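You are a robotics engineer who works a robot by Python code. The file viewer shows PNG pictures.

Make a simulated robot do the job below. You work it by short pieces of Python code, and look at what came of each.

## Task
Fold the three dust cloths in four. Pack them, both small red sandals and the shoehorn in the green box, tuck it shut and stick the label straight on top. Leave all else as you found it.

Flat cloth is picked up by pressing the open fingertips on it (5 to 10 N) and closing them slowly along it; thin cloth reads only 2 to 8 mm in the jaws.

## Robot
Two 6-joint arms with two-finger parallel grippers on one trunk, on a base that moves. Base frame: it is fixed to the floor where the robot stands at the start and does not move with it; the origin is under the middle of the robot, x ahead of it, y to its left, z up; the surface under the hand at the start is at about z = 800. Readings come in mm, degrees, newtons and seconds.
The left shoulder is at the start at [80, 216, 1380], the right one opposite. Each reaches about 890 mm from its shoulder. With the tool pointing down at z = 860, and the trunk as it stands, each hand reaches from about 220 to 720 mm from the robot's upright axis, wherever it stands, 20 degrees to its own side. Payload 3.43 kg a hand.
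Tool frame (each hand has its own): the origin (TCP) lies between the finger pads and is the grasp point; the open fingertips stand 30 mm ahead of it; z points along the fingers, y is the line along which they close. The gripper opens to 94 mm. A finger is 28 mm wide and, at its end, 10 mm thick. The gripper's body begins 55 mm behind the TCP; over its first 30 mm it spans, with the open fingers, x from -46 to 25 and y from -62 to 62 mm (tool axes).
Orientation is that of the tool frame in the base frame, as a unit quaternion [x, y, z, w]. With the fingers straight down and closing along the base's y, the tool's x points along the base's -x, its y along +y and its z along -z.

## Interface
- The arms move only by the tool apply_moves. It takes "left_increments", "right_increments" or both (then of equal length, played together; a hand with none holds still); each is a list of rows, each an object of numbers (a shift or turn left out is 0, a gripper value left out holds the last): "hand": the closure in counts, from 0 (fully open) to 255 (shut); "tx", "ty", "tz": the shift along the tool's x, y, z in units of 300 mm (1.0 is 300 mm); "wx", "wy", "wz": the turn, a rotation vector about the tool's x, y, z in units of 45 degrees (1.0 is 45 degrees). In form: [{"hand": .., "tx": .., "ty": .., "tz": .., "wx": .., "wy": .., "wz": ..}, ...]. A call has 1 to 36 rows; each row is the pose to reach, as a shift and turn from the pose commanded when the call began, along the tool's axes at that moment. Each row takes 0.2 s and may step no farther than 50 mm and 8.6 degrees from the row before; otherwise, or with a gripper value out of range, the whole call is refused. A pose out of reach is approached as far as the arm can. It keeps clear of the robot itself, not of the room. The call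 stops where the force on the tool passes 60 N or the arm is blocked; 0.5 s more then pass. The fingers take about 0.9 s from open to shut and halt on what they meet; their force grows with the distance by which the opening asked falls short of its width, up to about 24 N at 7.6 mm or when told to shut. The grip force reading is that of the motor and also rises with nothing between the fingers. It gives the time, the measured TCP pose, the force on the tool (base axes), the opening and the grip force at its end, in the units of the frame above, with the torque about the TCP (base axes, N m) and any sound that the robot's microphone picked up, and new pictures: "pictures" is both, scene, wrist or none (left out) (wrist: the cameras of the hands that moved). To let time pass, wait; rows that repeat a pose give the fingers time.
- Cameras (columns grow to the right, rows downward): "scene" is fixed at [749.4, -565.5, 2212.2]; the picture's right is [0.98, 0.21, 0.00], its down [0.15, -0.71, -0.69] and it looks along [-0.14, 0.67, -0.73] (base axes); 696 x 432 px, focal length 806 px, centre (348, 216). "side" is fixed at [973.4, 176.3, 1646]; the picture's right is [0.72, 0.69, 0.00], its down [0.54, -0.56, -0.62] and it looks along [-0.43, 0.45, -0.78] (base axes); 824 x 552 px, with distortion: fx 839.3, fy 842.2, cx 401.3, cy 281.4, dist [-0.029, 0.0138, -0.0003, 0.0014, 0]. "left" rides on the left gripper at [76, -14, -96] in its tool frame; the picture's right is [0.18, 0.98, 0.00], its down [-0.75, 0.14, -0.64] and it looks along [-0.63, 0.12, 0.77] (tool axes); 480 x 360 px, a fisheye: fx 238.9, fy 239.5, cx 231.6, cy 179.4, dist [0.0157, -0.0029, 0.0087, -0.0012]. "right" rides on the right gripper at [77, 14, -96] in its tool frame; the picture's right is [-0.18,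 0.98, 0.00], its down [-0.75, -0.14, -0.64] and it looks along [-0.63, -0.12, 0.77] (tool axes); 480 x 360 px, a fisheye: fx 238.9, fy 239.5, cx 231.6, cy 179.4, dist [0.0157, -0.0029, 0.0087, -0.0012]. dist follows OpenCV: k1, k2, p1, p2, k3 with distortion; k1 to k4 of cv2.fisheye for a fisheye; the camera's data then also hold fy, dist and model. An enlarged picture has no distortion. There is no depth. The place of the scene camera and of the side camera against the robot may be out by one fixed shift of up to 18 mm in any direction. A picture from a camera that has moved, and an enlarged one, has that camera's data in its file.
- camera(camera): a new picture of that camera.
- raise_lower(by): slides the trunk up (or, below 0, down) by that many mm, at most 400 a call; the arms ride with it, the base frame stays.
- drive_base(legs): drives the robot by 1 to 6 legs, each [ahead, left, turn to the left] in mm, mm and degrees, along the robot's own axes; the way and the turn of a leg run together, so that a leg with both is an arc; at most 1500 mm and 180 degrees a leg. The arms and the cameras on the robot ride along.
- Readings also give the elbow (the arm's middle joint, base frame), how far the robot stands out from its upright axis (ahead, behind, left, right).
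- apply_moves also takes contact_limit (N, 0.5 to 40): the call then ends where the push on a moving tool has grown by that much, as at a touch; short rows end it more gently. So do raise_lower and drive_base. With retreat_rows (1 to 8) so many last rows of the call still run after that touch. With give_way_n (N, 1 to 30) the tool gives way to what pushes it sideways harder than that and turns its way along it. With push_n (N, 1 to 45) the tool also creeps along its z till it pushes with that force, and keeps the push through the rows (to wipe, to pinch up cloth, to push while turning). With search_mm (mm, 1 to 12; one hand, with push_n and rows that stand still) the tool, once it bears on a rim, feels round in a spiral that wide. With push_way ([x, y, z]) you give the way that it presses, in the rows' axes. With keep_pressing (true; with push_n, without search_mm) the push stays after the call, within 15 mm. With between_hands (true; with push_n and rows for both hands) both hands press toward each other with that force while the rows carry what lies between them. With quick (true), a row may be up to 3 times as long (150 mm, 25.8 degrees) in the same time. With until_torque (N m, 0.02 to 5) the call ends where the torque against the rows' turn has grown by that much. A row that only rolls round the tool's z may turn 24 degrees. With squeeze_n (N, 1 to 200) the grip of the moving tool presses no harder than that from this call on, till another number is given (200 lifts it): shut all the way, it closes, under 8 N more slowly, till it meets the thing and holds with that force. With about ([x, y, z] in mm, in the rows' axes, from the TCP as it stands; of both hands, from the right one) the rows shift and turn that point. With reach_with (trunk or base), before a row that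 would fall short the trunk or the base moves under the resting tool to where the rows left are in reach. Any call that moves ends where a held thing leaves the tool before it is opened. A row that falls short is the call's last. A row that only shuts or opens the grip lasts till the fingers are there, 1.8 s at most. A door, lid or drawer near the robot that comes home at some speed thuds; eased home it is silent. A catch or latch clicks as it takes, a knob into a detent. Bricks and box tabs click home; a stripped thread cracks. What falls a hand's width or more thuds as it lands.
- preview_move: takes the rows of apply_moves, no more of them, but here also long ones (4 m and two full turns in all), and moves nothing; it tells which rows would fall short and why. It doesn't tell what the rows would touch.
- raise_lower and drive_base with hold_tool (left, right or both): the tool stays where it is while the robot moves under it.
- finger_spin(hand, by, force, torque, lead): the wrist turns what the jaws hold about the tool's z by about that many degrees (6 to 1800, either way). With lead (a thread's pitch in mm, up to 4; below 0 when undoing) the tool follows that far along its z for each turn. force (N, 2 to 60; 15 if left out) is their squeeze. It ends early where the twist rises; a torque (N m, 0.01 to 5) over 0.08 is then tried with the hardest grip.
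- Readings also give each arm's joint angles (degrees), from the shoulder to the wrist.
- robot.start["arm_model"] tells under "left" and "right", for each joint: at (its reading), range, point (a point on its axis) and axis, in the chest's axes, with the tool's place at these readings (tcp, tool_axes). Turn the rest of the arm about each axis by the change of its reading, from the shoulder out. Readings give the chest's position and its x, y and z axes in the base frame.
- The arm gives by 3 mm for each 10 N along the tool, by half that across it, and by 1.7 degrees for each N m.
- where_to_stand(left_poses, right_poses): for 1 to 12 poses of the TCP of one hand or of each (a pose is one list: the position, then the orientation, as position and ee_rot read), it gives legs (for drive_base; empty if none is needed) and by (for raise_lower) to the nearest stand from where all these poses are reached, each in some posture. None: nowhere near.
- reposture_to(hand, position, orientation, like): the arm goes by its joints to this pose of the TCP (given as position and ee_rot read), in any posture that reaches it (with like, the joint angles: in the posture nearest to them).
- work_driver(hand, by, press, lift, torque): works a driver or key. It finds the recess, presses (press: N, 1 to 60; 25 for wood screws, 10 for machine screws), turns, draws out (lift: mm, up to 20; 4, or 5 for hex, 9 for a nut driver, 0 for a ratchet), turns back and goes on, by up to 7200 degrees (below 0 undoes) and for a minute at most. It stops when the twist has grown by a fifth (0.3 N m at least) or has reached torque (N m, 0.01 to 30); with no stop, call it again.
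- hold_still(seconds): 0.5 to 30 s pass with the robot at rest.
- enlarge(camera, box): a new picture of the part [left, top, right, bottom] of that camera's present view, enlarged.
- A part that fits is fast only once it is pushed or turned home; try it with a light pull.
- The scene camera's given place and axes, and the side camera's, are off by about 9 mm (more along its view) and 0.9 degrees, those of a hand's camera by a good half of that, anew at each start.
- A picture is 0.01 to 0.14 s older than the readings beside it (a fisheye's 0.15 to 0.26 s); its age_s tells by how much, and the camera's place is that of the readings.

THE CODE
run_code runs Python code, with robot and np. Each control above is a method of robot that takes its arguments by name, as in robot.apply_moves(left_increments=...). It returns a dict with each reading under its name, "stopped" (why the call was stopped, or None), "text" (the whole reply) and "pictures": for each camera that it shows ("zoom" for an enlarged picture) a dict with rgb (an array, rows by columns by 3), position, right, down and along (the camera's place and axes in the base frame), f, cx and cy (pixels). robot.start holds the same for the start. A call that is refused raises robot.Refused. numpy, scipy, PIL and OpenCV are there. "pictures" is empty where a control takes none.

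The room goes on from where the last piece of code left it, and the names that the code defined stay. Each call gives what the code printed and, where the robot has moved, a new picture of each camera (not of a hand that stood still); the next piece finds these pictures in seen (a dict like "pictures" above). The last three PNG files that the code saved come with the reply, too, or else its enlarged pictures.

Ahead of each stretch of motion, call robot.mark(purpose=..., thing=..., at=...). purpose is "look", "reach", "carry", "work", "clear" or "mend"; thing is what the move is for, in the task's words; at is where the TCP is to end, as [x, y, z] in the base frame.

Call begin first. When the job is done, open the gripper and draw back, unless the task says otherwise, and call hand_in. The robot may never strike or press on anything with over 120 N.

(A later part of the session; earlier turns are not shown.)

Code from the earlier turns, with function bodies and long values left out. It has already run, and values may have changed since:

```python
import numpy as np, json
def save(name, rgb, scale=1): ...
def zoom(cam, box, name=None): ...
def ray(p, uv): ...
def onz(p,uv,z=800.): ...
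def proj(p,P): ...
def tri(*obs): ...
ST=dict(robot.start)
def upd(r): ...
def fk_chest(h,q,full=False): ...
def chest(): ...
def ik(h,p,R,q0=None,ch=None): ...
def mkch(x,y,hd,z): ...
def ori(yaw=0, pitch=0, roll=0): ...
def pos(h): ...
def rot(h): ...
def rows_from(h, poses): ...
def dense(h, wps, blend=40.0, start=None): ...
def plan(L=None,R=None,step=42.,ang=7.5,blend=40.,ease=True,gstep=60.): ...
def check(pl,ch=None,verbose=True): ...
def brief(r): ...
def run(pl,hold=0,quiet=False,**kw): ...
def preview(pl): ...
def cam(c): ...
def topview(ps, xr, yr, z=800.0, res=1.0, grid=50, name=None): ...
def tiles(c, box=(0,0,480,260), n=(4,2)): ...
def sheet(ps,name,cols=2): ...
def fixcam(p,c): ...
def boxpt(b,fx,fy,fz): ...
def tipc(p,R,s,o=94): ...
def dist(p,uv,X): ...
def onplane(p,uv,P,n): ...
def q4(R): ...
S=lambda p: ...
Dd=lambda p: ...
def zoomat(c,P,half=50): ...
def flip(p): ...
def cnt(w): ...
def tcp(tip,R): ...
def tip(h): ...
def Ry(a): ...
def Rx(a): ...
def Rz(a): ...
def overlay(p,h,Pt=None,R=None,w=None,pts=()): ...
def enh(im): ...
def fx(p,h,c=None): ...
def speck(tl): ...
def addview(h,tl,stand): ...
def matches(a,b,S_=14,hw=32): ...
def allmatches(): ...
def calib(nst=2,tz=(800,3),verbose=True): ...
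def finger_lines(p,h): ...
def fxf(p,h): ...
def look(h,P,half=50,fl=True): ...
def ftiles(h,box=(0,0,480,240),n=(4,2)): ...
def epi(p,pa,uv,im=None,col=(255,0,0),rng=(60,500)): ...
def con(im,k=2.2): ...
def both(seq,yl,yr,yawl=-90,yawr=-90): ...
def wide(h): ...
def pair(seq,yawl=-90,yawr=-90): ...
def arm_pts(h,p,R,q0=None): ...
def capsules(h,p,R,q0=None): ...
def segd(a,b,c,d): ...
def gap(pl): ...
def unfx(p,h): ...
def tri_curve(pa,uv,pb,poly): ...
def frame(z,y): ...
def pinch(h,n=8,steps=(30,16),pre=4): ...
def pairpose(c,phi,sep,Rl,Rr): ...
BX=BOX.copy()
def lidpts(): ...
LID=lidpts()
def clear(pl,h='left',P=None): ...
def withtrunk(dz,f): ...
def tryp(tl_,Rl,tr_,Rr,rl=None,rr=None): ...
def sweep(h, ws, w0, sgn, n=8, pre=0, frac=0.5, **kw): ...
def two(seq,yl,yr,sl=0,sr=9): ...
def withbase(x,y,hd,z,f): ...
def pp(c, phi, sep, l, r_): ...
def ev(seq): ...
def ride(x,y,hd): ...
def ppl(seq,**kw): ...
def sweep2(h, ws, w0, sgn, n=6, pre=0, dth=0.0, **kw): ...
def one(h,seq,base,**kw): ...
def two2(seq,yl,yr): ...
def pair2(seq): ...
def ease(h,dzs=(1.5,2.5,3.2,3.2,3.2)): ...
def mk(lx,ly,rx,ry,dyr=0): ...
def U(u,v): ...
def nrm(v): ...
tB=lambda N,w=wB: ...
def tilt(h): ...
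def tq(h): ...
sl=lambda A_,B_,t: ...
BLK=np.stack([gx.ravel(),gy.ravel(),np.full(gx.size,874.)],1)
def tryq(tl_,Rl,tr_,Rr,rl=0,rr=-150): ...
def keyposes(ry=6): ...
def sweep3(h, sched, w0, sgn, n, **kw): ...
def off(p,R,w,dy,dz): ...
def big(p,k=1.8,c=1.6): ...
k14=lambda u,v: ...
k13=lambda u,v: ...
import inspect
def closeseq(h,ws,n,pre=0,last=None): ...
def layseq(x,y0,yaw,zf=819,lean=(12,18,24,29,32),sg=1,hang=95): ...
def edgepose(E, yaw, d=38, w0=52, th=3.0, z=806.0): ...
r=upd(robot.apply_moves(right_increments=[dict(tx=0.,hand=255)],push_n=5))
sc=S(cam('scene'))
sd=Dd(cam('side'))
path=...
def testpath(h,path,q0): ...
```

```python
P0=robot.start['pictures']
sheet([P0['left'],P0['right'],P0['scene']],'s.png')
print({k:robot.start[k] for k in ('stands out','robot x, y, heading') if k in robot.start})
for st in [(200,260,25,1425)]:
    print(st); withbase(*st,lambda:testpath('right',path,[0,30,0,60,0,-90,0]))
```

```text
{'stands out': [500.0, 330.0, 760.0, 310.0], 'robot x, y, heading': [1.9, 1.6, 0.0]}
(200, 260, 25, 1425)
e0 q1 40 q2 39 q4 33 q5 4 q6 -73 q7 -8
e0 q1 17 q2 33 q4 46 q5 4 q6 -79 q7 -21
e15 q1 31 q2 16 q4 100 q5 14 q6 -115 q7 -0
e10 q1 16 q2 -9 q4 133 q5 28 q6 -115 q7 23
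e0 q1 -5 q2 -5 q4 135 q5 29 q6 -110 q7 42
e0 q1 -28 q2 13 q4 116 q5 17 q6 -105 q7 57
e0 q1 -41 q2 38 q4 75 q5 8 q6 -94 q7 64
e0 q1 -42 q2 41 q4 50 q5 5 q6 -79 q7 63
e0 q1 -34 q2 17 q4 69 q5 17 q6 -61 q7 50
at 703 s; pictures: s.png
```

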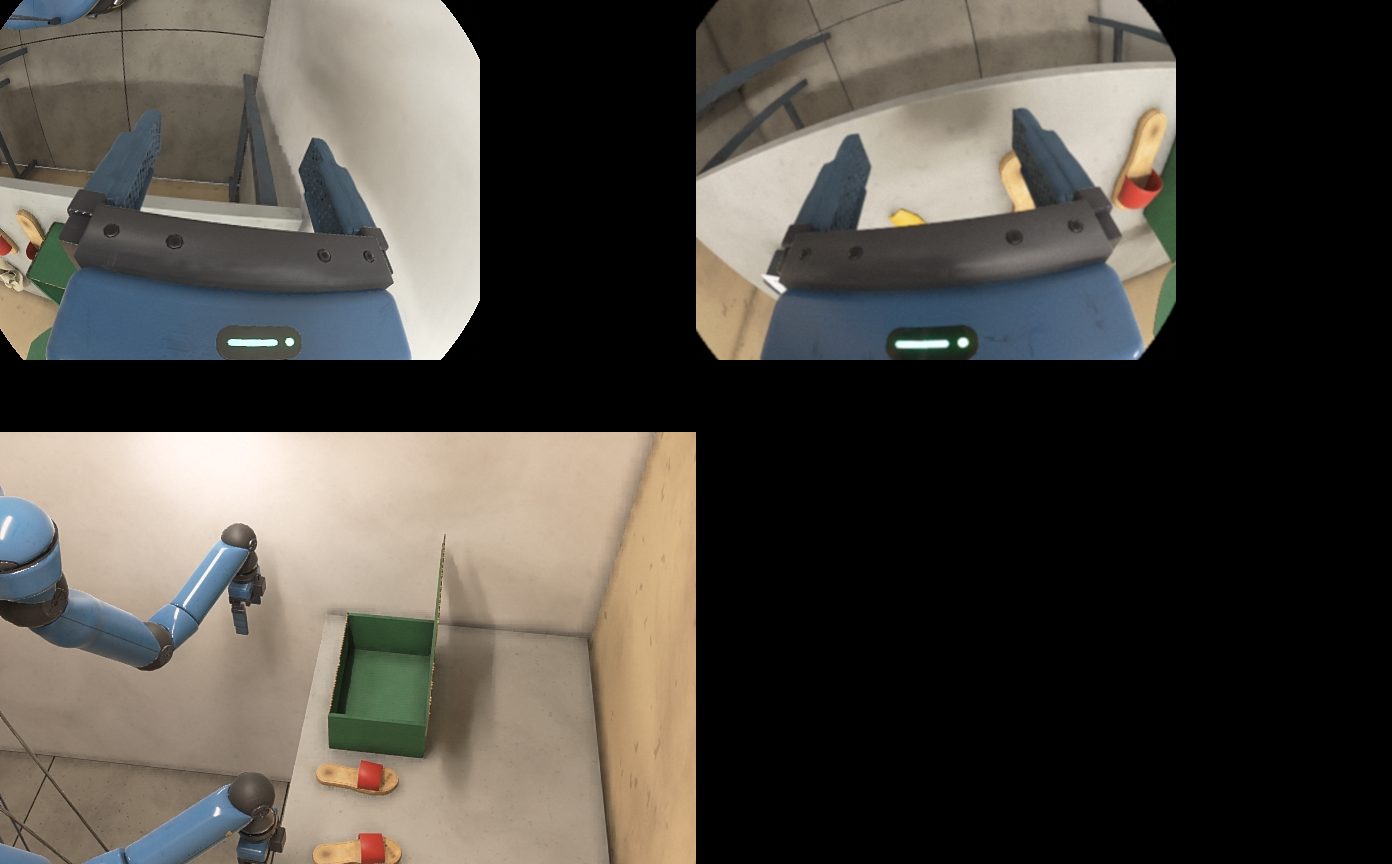

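```python
B0=(288.3,-5.5,0.); B1=(200,260,25.)
def rel(P,R,Ba,Bb):
    # pose that rides with the base from stand Ba to stand Bb
    Z=Rz(Bb[2]-Ba[2]); return Z@(np.array(P,float)-[Ba[0],Ba[1],0])+[Bb[0],Bb[1],0], Z@R
tc,Rc=rel((610,265,1030),Rx(28)@Ry(9)@ori(0),B1,B0); print(tc)
Ra=sl(rot('right'),Rc,.15); Rb=sl(rot('right'),Rc,.55)
Rl=ori(30,3); tl=np.array([600,365,945.])
pl=plan(L=[(tcp((720,110,945),ori(14,10)),ori(14,10),cnt(40)),(tcp((640,215,950),ori(20,7)),ori(20,7),cnt(40)),(tcp(tl,Rl),Rl,cnt(40))],
        R=[(tcp((868,-165,895),Ra),Ra,255),(tcp((825,-160,990),Rb),Rb,255),(tcp(tc,Rc),Rc,255)],step=30)
check(pl); gap(pl); clear(pl); clear(pl,'right',BLK)
pv=robot.preview_move(left_increments=rows_from('left',pl['left']),right_increments=rows_from('right',pl['right'])); print(pv['text'][:600])
def leg(Ba,Bb):
    dh=Bb[2]-Ba[2]; k=1 if abs(dh)<1e-3 else np.sin(np.radians(dh/2))/np.radians(dh/2)
    d=Rz(-(Ba[2]+dh/2))@np.array([Bb[0]-Ba[0],Bb[1]-Ba[1],0])/k; return [float(d[0]),float(d[1]),float(dh)]
def along(Ba,lg,f):
    dh=lg[2]*f; k=1 if abs(dh)<1e-3 else np.sin(np.radians(dh/2))/np.radians(dh/2)
    d=Rz(Ba[2]+dh/2)@np.array([lg[0],lg[1],0])*f*k; return (Ba[0]+d[0],Ba[1]+d[1],Ba[2]+dh)
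lg=leg(B0,B1); print(lg)
for f in (0,.25,.5,.75,1):
    Bf=along(B0,lg,f); print(np.round(Bf),np.round(rel(tl,Rl,B0,Bf)[0]),np.round(rel(tc,Rc,B0,Bf)[0]))
```

```text
[ 662.   -174.24 1030.  ]
left 15 rows; worst ik err 0.0 
   qmin [ -24.07  -16.62    0.    100.69   -6.74 -108.62   -3.82] qmax [ 33.89   6.6    0.   127.98   0.19 -97.44  33.27] 
   qend [  33.89  -12.57    0.    124.16    0.19 -108.62   -3.82]
right 15 rows; worst ik err 0.0 
   qmin [  -1.61  -17.46    0.     47.32    8.2  -105.5    -6.09] qmax [  9.73  29.11   0.   138.63  24.59 -76.89  26.93] 
   qend [   9.73  -17.46    0.    138.63   24.59 -102.61   26.93]
least gap between arms 145 (parts 3,1) at row 0
left arm to obstacle: 52 (part 3, row 14)
right arm to obstacle: 56 (part 6, row 0)
every row is in reach
[-28.971497115908548, 280.53835698069804, 25.0]
[288.  -6.   0.] [600. 365. 945.] [ 662. -174. 1030.]
[277.  64.   6.] [547. 466. 945.] [ 667.  -63. 1030.]
[259. 132.  12.] [483. 561. 945.] [ 660.   48. 1030.]
[233. 198.  19.] [409. 649. 945.] [ 641.  158. 1030.]
[200. 260.  25.] [326. 728. 945.] [ 610.  265. 1030.]
at 703 s; pictures: scene, side
```

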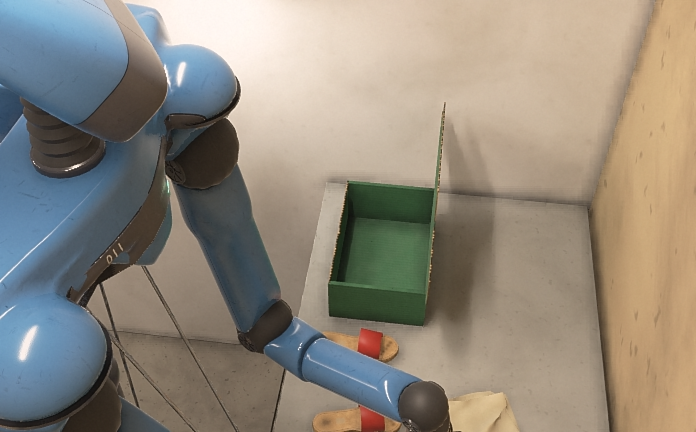

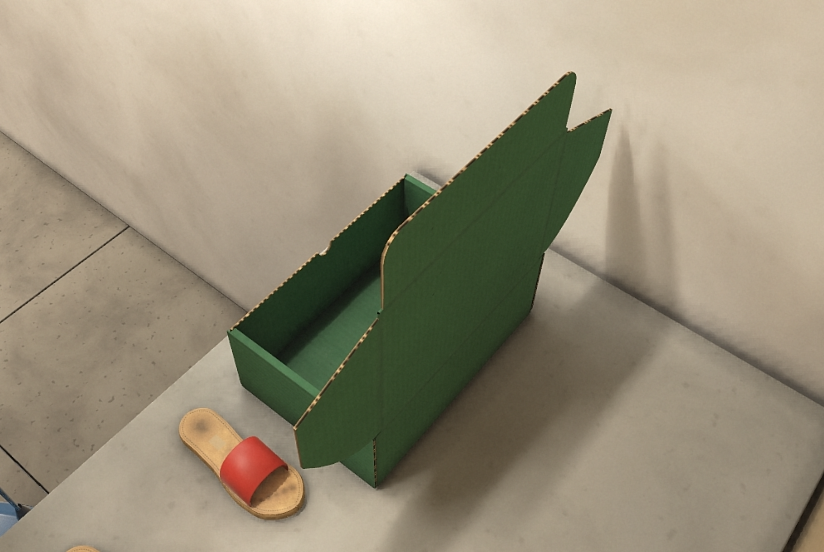

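```python
tl=np.array([603,352,948.])
pl=plan(L=[(tcp((720,110,945),ori(14,10)),ori(14,10),cnt(40)),(tcp((640,215,950),ori(20,7)),ori(20,7),cnt(40)),(tcp(tl,Rl),Rl,cnt(40))],
        R=[(tcp((872,-148,900),Ra),Ra,255),(tcp((835,-125,1003),Rb),Rb,255),(tcp(tc,Rc),Rc,255)],step=30)
ok=check(pl); gap(pl); c_=clear(pl); assert ok and c_>35
robot.mark(purpose='carry',thing='purple dust cloth',at=[598.,585.,850.])
r=run(pl)
```

```text
left 15 rows; worst ik err 0.0 
   qmin [ -24.09  -16.54    0.    100.62   -6.75 -109.08   -1.14] qmax [ 31.16   6.64   0.   128.06   0.04 -97.41  33.27] 
   qend [  31.16  -13.17    0.    125.22    0.04 -109.08   -1.14]
right 15 rows; worst ik err 0.0 
   qmin [  -3.61  -17.46    0.     47.11    8.19 -105.68   -5.83] qmax [  9.73  29.27   0.   138.63  24.59 -76.82  27.71] 
   qend [   9.73  -17.46    0.    138.63   24.59 -102.61   26.93]
least gap between arms 142 (parts 3,1) at row 0
left arm to obstacle: 52 (part 3, row 14)
t=706.3 stopped=None
  left [602.0, 351.4, 977.8] F [0.5, -1.6, 1.5] open 40.2 grip 0.0
  right [651.2, -184.1, 1054.7] F [0.4, 0.4, -1.0] open 6.3 grip 24.2
at 706 s; pictures: scene, right, left, side
```

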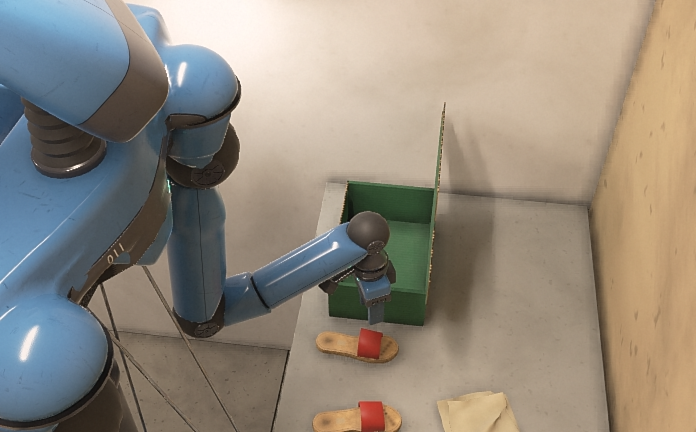

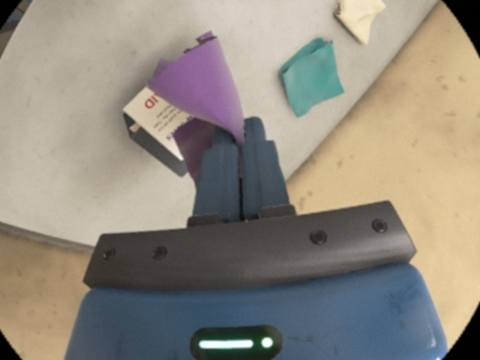

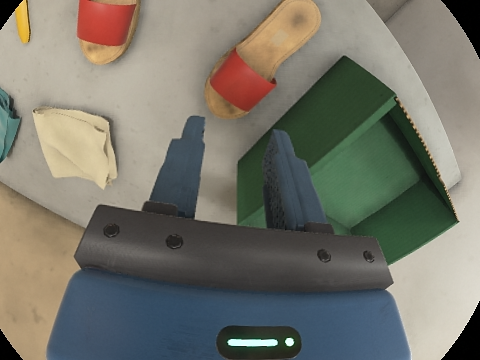

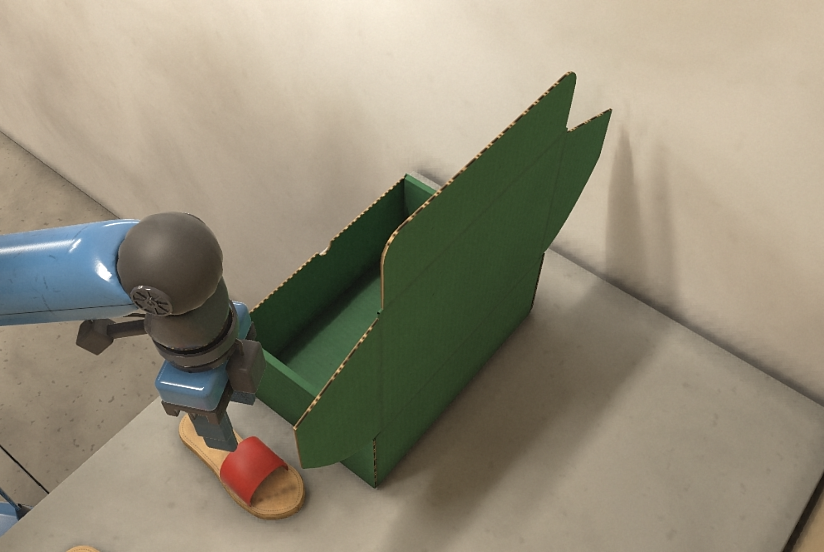

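```python
LV1=fx(cam('left'),'left'); sz1=look('left',(580,372,820),75); sz2=look('left',(630,200,820),60); sz3=look('left',(600,560,860),90)
sheet([sz1,sz2,sz3],'s.png')
robot.mark(purpose='carry',thing='purple dust cloth',at=[610.,250.,1055.])
r=upd(robot.drive_base(legs=[lg])); brief(r); print(r['robot x, y, heading'],r['chest position'],r['stands out'])
```

```text
t=712.2 stopped=None
  left [333.6, 714.7, 978.6] F [0.4, 0.5, 1.3] open 40.2 grip 0.0
  right [605.3, 250.4, 1053.8] F [1.3, 0.5, 0.1] open 6.3 grip 24.2
[198.6, 257.2, 24.9] [201.7, 258.6, 1458.7] [390.0, 400.0, 410.0, 380.0]
at 712 s; pictures: scene, right, left, side, s.png
```

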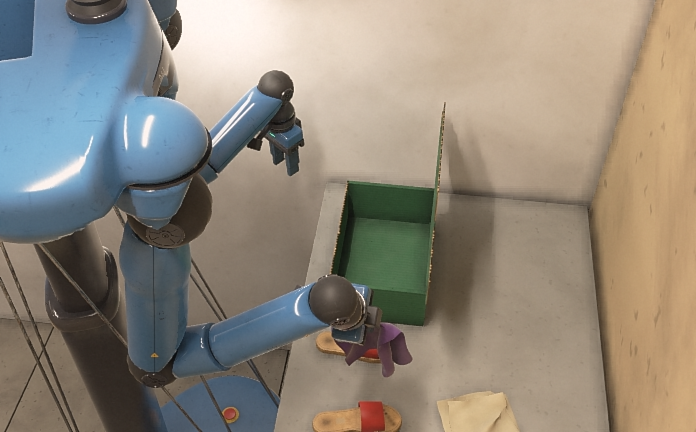

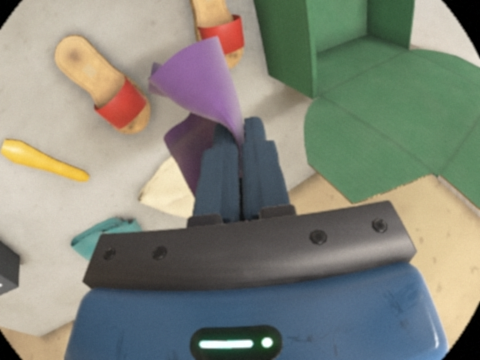

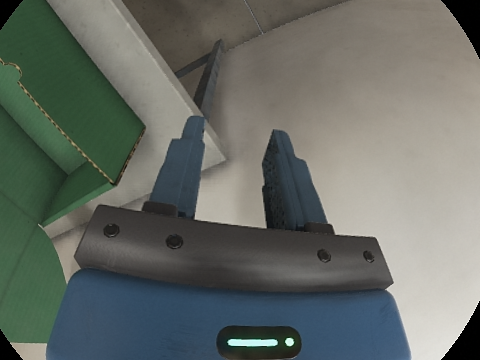

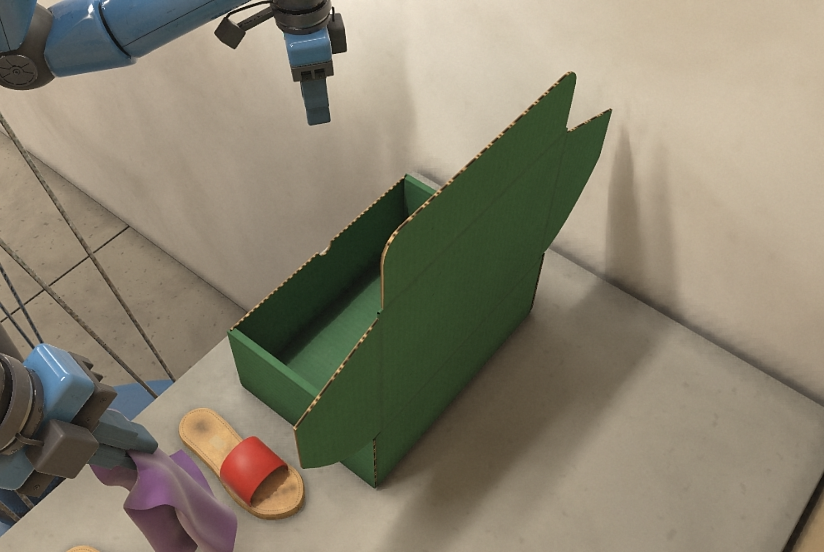

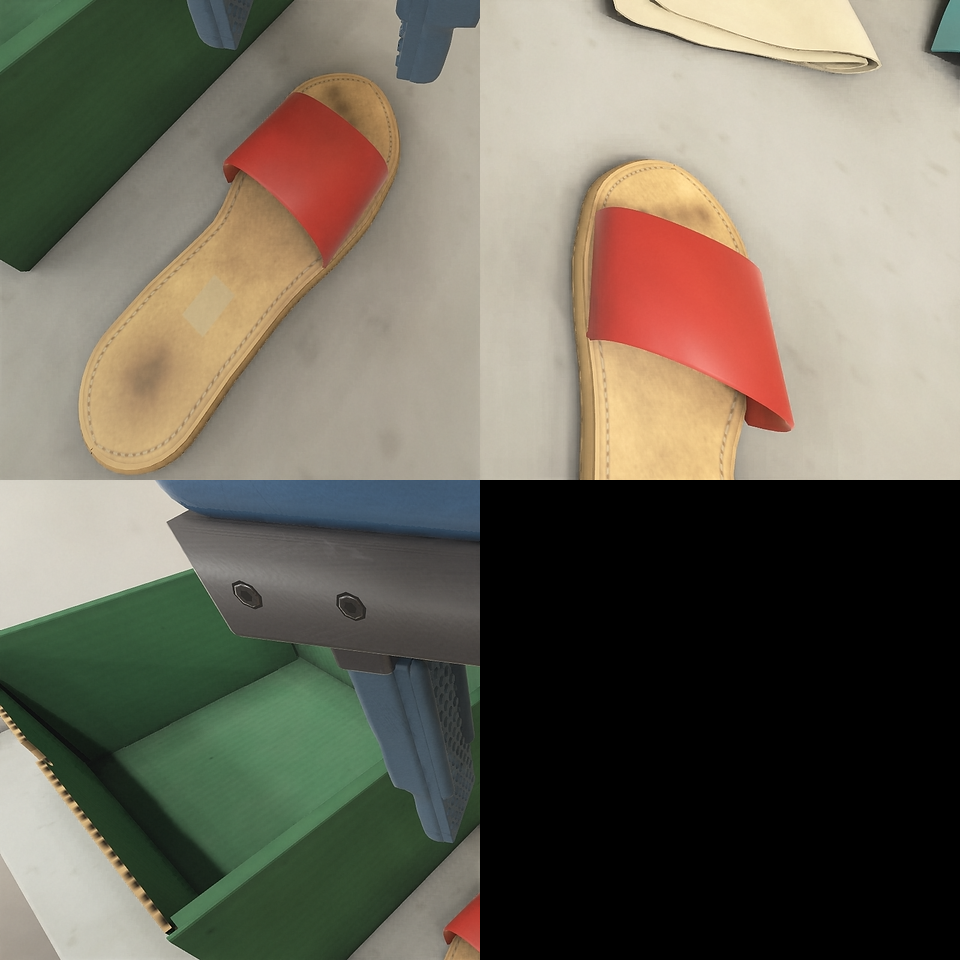

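```python
a=S(zoom('scene',[320,290,430,400])); b=Dd(zoom('side',[60,352,260,552])); c=look('right',(600,260,1000),90)
sheet([con(a,1.3),con(b,1.3),con(c,1.4)],'s.png'); print(tip('right'))
```

```text
[ 609.87  264.41 1027.67]
at 715 s; pictures: s.png
```

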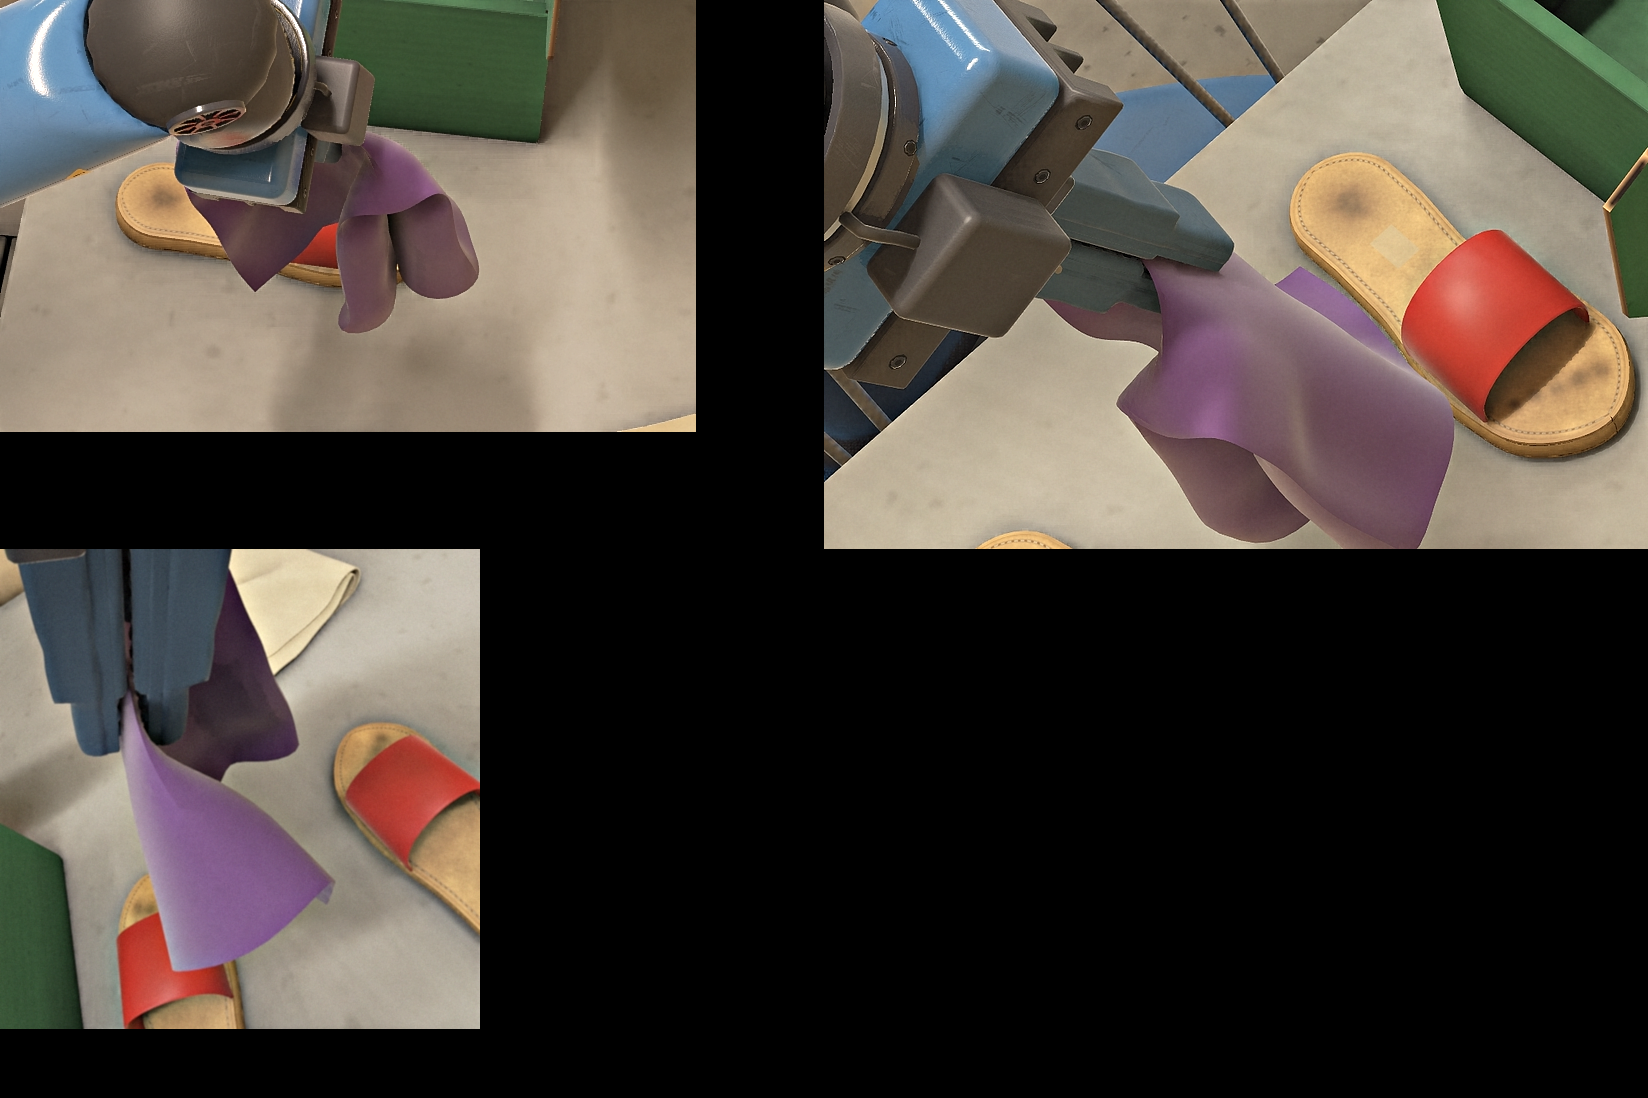

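```python
print(tri((a,(255,291)),(c,(332,898-549))))
print(tri((a,(362,331)),(b,(1262-824,541))))
print(tri((a,(478,268)),(b,(1453-824,425))))
print(tri((c,(178,968-549)),(b,(1300-824,267))))
print(tri((a,(440,297)),(b,(1415-824,547))))
# box rim from the fixed cameras and the left hand's earlier view
def bl(P,b_=None):
    b_=BX if b_ is None else b_; return Rz(-b_[2])@(np.array(P,float)-[b_[0],b_[1],0])
def bw(u,v,z,b_=None):
    b_=BX if b_ is None else b_; return Rz(b_[2])@np.array([u,v,z],float)+[b_[0],b_[1],0]
print('floor back-left',bl(onz(sz3,(298,657-480),803)),'floor front-left',bl(onz(sz3,(103,755-480),803)),'rim front-right',bl(onz(sz3,(170,937-480),913)))
print('bottom front-right',bl(onz(sz1,(25,272),800)))
```

```text
(array([580.22, 251.58, 910.05]), array([2.06, 2.06]))
(array([637.13, 242.41, 906.65]), array([1.71, 1.71]))
(array([672.6 , 298.05, 915.69]), array([16.86, 16.86]))
(array([573.5, 312.4, 918.2]), array([2.86, 2.86]))
(array([669.69, 277.48, 892.8 ]), array([1.85, 1.85]))
floor back-left [200.85 303.45 803.  ] floor front-left [ 14.28 303.28 803.  ] rim front-right [ -0.64   3.1  913.  ]
bottom front-right [ -0.74   2.21 800.  ]
at 715 s; pictures: none, as the robot has not moved
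```

```python
YB=BX[2]
def bpose(u,v,z,rx=0,ry=0,yaw=0,g=255):
    R=Rz(YB)@Rx(rx)@Ry(ry)@ori(yaw); return (tcp(bw(u,v,z),R),R,g)
def boxlay(u,v0,dz=0):
    return [bpose(u,v0+103,950+dz,10),bpose(u,v0+98,922+dz,12),bpose(u,v0+87,902+dz,16),bpose(u,v0+65,884+dz,22),bpose(u,v0+35,856+dz,26),bpose(u,v0-3,822+dz,29)]
print(bl(tip('right')))
way=[bpose(92,-90,1068,34,6),bpose(96,60,1072,28,2),bpose(102,200,1062,18),bpose(104,255,1005,12)]
pl=plan(R=way+boxlay(104,155),step=24,blend=30)
check(pl); gap(pl); clear(pl,'right')
RIM=np.array([bw(u,v,913) for u in (0,203) for v in np.linspace(2,308,40)]+[bw(u,v,913) for v in (2,11,299,308) for u in np.linspace(0,203,26)])
clear(pl,'right',RIM)
```

```text
[  98.44 -171.56 1027.67]
right 30 rows; worst ik err 0.0 
   qmin [ -43.05  -16.84    0.     42.68    4.4  -105.79   28.66] qmax [  7.87  44.22   0.   138.75  28.46 -57.13  63.89] 
   qend [-32.9   16.43   0.    63.14  19.8  -57.13  46.27]
least gap between arms 78 (parts 3,6) at row 21
right arm to obstacle: 45 (part 5, row 21)
right arm to obstacle: 10 (part 3, row 29)
at 715 s; pictures: none, as the robot has not moved
```

```python
def boxlay(u,v0,dz=0):
    return [bpose(u,v0+98,950+dz,8),bpose(u,v0+95,922+dz,10),bpose(u,v0+85,902+dz,14),bpose(u,v0+64,884+dz,19),bpose(u,v0+35,856+dz,22),bpose(u,v0-3,822+dz,24)]
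def boxrel(u,v0,dz=0):
    seq=[(0,0,14,24),(-5,1,24,24),(-16,4,34,22),(-29,13,40,19),(-40,32,40,16),(-46,58,44,15),(-48,92,48,16),(-52,125,52,18)]
    return [bpose(u,v0-3+dv,822+dz+z_,ln,g=cnt(w)) for dv,z_,w,ln in seq]
way=[bpose(92,-90,1068,34,6),bpose(96,60,1072,28,2),bpose(102,200,1062,18),bpose(104,262,1005,11)]
pl=plan(R=way+boxlay(104,170),step=24,blend=30)
ok=check(pl); g_=gap(pl); c1=clear(pl,'right'); c2=clear(pl,'right',RIM); c3=clear({'right':boxrel(104,170)},'right',RIM)
assert ok and g_>40 and c1>30 and c2>15
robot.mark(purpose='carry',thing='purple dust cloth',at=[float(v) for v in pl['right'][-1][0]])
r=run(pl)
a=S(zoom('scene',[320,170,460,310])); c=look('right',bw(104,200,810),130)
sheet([con(a,1.3),con(c,1.4)],'s.png')
```

```text
right 31 rows; worst ik err 0.0 
   qmin [ -43.78  -16.87    0.     30.48    3.5  -105.79   28.6 ] qmax [  7.93  49.75   0.   138.75  28.36 -59.44  64.25] 
   qend [-35.3   21.38   0.    57.41  15.11 -59.44  50.7 ]
least gap between arms 75 (parts 3,6) at row 22
right arm to obstacle: 45 (part 5, row 24)
right arm to obstacle: 20 (part 6, row 30)
right arm to obstacle: 20 (part 6, row 0)
t=722.1 stopped=None
  left [332.3, 716.3, 978.0] F [1.5, -0.3, -0.4] open 40.2 grip 0.1
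  right [590.6, 592.2, 850.2] F [0.7, -0.5, 2.1] open 6.3 grip 23.6
at 722 s; pictures: scene, right, side, s.png
```

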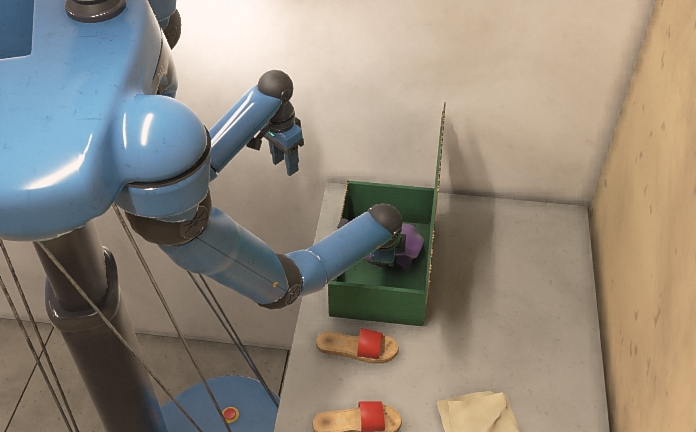

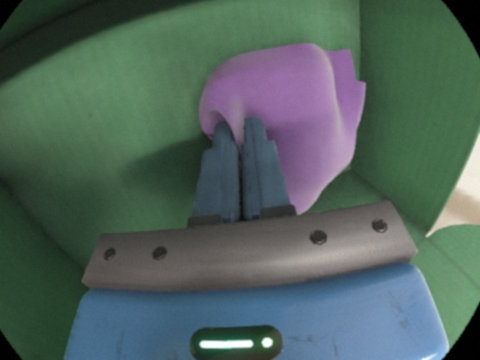

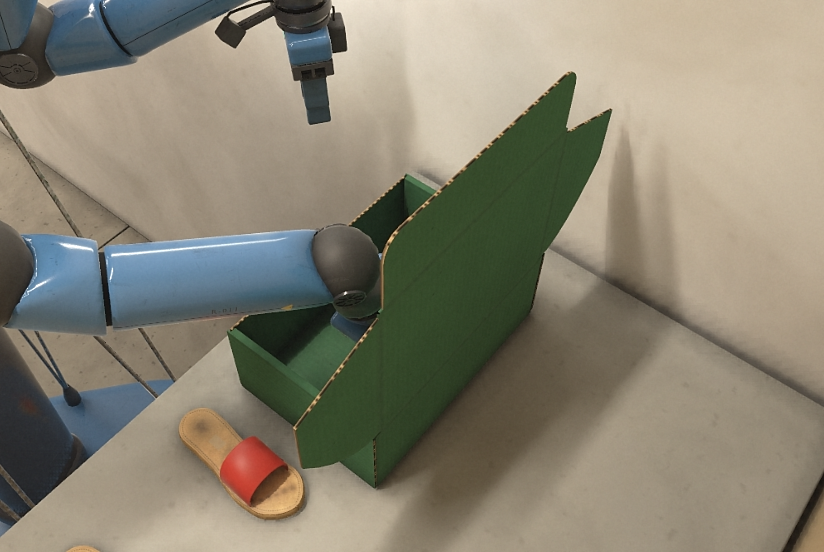

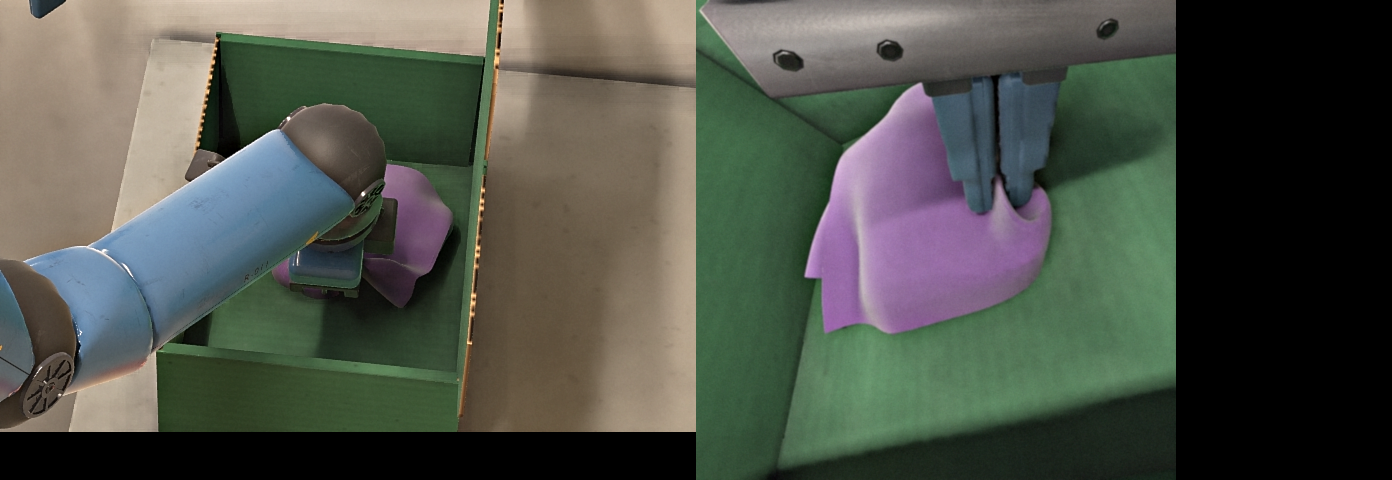

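```python
c=look('right',bw(60,240,815),60); d=look('right',bw(65,160,815),55); a=S(zoom('scene',[360,210,435,285]))
sheet([con(c,1.5),con(d,1.5),con(a,1.4)],'s.png')
for uv in [(805,276),(824,332),(888,332),(1030,285),(1051,215),(842,152)]: print(uv,bl(onz(look('right',bw(104,200,810),130),(uv[0]-696,uv[1]),807)))
```

```text
(805, 276) [ 99.06 304.51 807.  ]
(824, 332) [ 65.82 282.01 807.  ]
(888, 332) [ 57.28 241.83 807.  ]
(1030, 285) [ 58.85 169.03 807.  ]
(1051, 215) [ 84.89 151.95 807.  ]
(842, 152) [188.08 298.16 807.  ]
at 727 s; pictures: s.png
```

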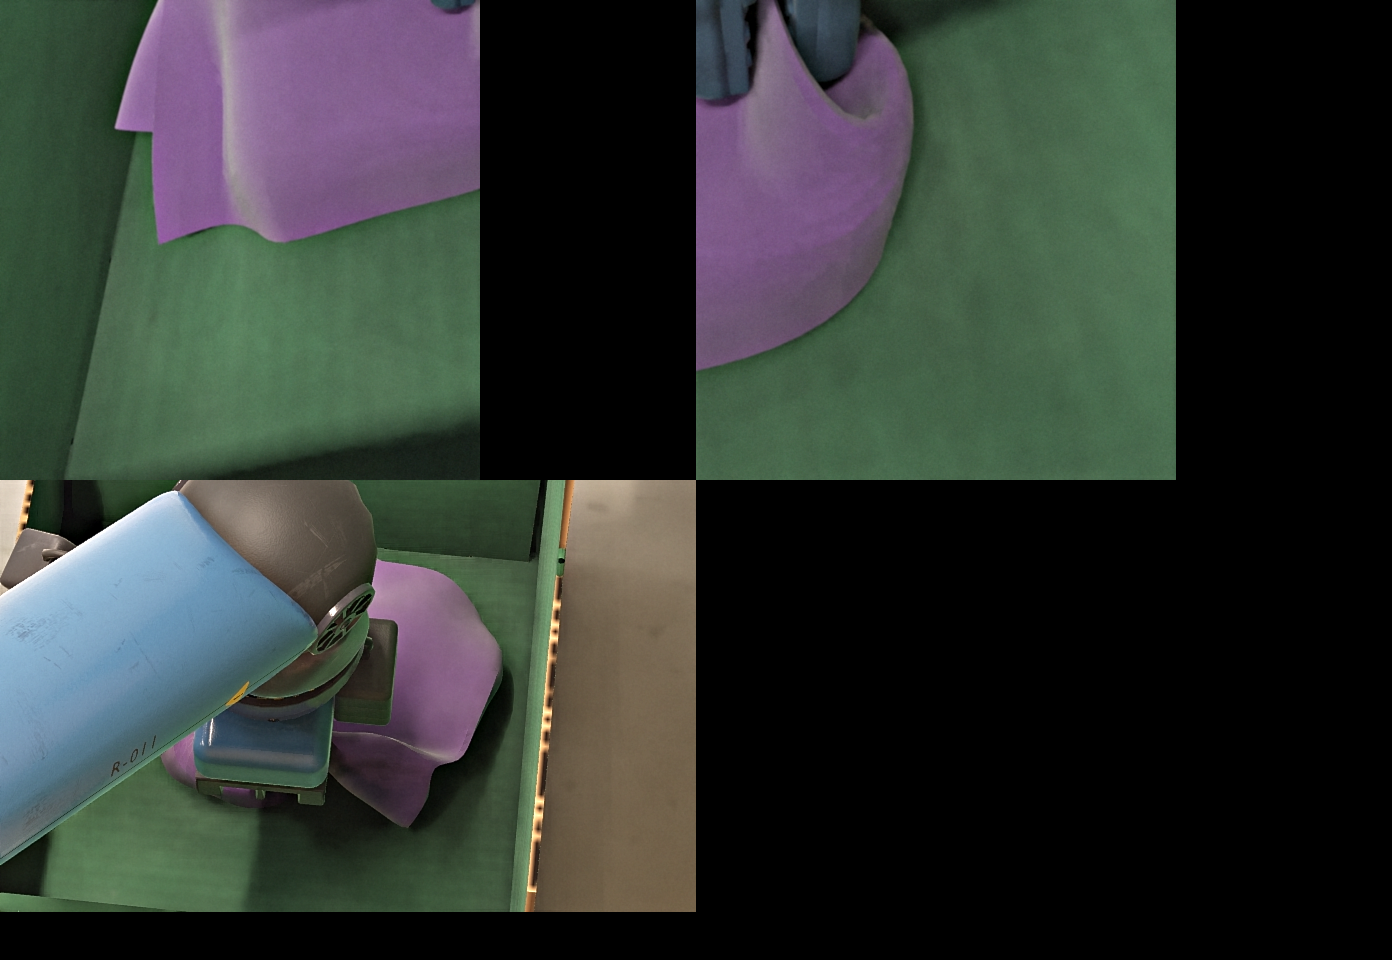

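```python
pl=plan(R=[bpose(104,195,870,12),bpose(104,225,935,2),bpose(104,240,975,0)],step=24,blend=30)
ok=check(pl); g_=gap(pl); c1=clear(pl,'right'); assert ok and c1>30
robot.mark(purpose='mend',thing='purple dust cloth, rolled edge',at=[float(v) for v in pl['right'][-1][0]])
r=run(pl)
a=S(zoom('scene',[345,150,445,270])); c=look('right',bw(90,235,920),100); b=look('left',bw(104,240,920),70)
sheet([con(a,1.3),con(c,1.4),con(b,1.4)],'s.png')
```

```text
right 9 rows; worst ik err 0.0 
   qmin [-43.85  23.15   0.    39.28  -0.   -88.98  52.69] qmax [-36.16  49.69   0.    57.11  13.08 -62.57  64.75] 
   qend [-43.85  49.69   0.    39.28  -0.   -88.98  64.75]
least gap between arms 80 (parts 3,6) at row 7
right arm to obstacle: 46 (part 5, row 5)
t=729.2 stopped=None
  left [332.3, 716.4, 978.0] F [1.5, -0.2, -0.3] open 40.2 grip 0.0
  right [585.3, 674.7, 1005.3] F [0.6, -0.7, -2.1] open 6.3 grip 24.0
at 730 s; pictures: scene, right, side, s.png
```

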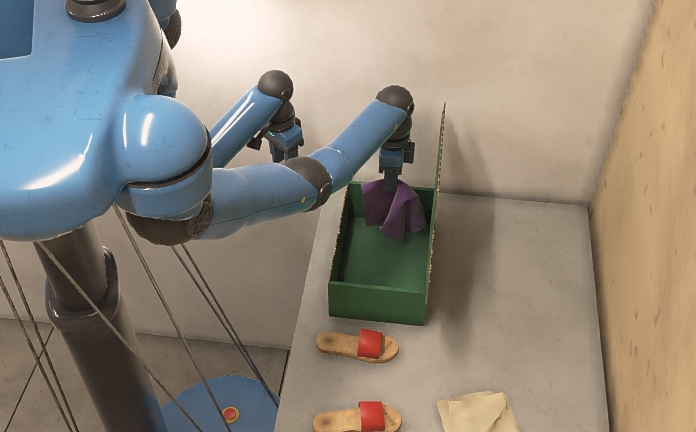

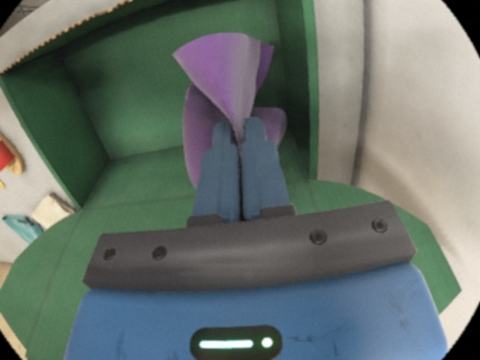

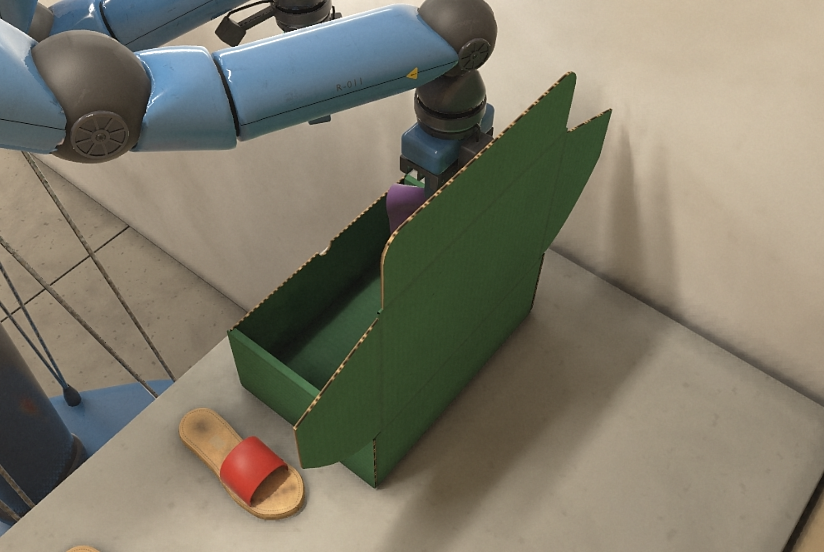

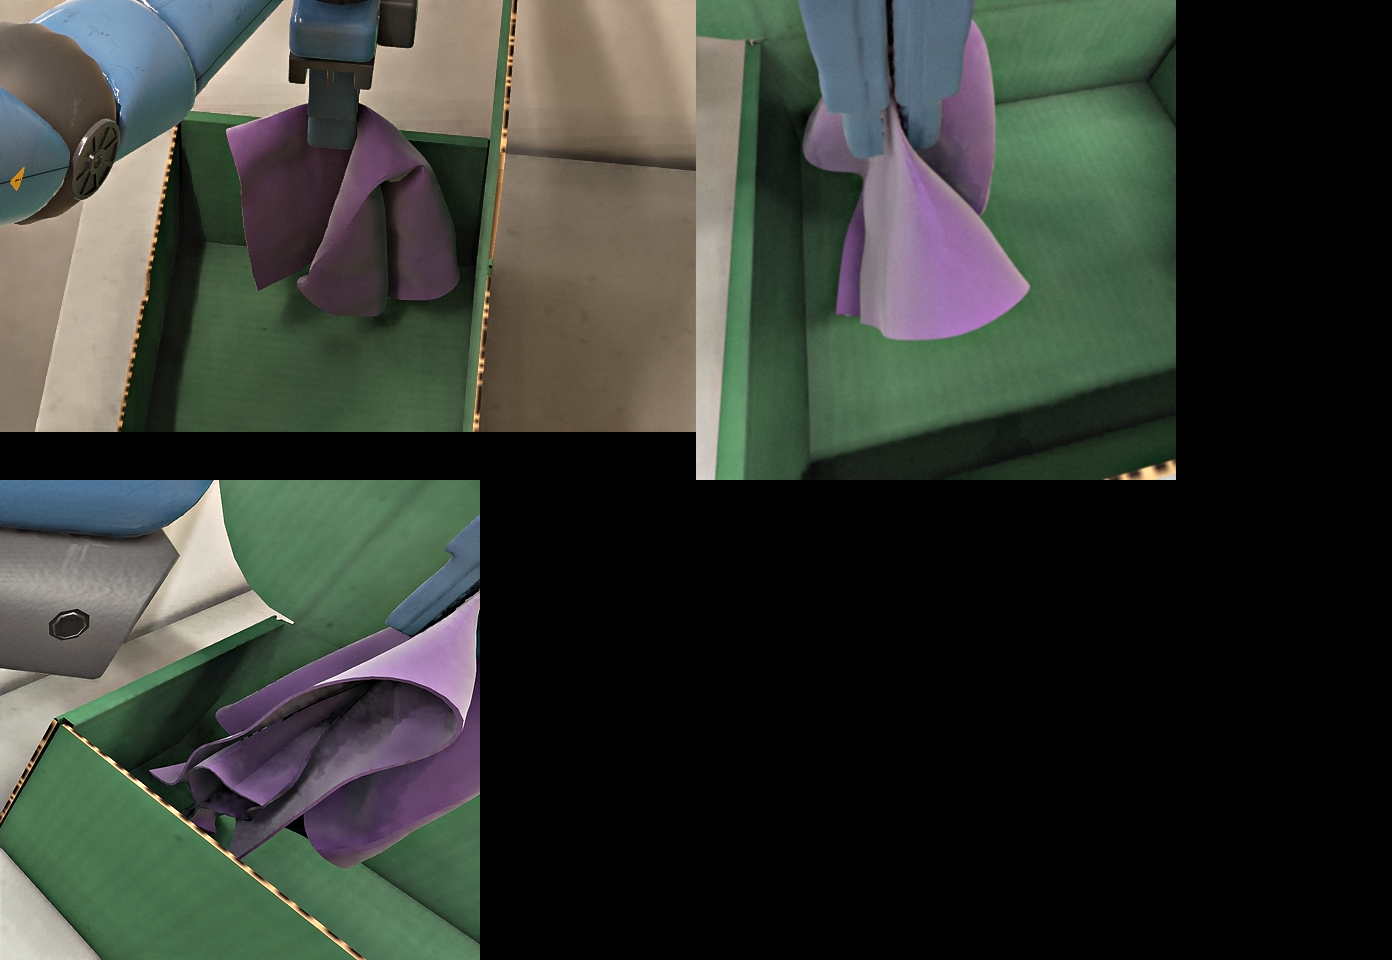

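```python
b=look('left',bw(70,235,930),45); b2=look('left',bw(70,235,880),35); a=S(zoom('scene',[355,168,435,248])); c=look('right',tip('right')+[-5,0,20],45)
sheet([con(b,1.5),con(b2,1.5),np.clip(con(a,1.5)*1.5,0,255),con(c,1.5)],'s.png')
```

```text
at 733 s; pictures: s.png
```

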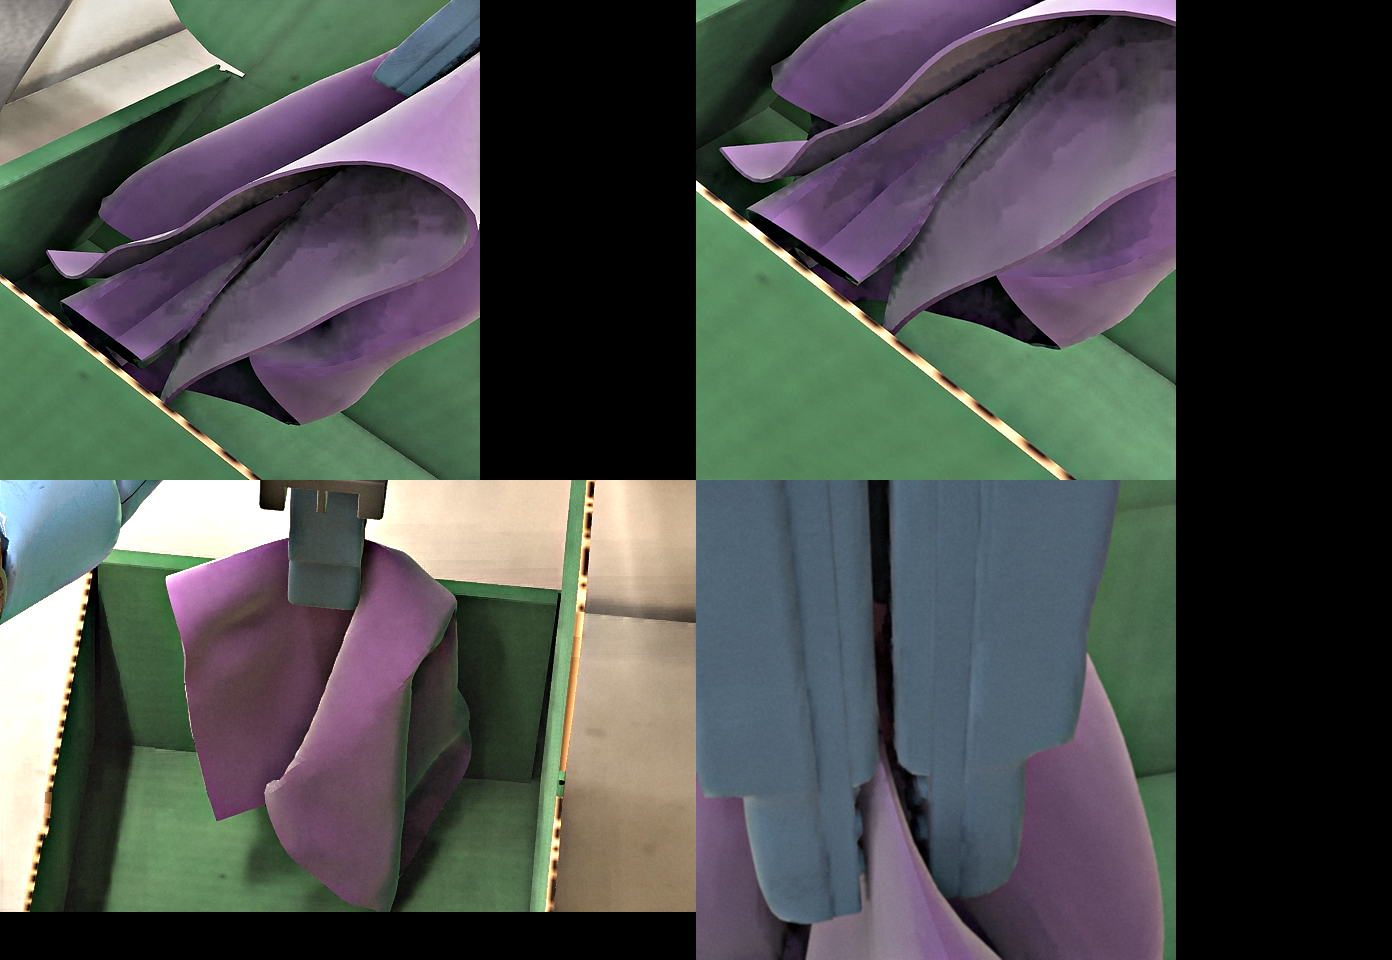

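```python
Rcb=Rx(26)@Ry(9)@ori(0)
pl=plan(R=[bpose(103,215,1060,14),bpose(96,60,1082,27,2),bpose(92,-90,1078,33,7),(tcp((610,262,1045),Rcb),Rcb,255)],step=34,blend=40)
ok=check(pl); g_=gap(pl); c1=clear(pl,'right'); assert ok and c1>30
robot.mark(purpose='mend',thing='purple dust cloth, sagged inner layer',at=[878.,-185.,845.])
r=run(pl,quiet=True); print(r['stopped'])
def here():
    c=ST['chest position']; a=ST['chest axes'][0]; return (c[0],c[1],float(np.degrees(np.arctan2(a[1],a[0]))))
def drive(*Bs,**kw):
    B=here(); ls=[]
    for b_ in Bs: ls.append(leg(B,b_)); B=b_
    r=upd(robot.drive_base(legs=ls,**kw)); brief(r); print('base',r['robot x, y, heading'],'chest',r['chest position']); return r
print(here())
r=drive((287,-4,0))
```

```text
right 16 rows; worst ik err 0.0 
   qmin [ -43.29  -15.62    0.     51.38    0.98 -108.4    28.58] qmax [  8.96  44.81   0.   141.02  27.12 -93.45  64.59] 
   qend [   8.96  -15.62    0.    141.02   22.94 -107.09   28.58]
least gap between arms 87 (parts 3,6) at row 0
right arm to obstacle: 46 (part 5, row 1)
None
(199.9, 260.9, 25.06846793841635)
t=739.3 stopped=None
  left [598.3, 355.1, 978.5] F [2.5, -1.1, 1.1] open 40.2 grip 0.0
  right [651.6, -184.7, 1073.3] F [1.5, 1.1, 2.4] open 6.3 grip 23.8
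base [287.9, -1.9, 0.4] chest [287.0, -3.4, 1458.7]
at 739 s; pictures: scene, right, left, side
```

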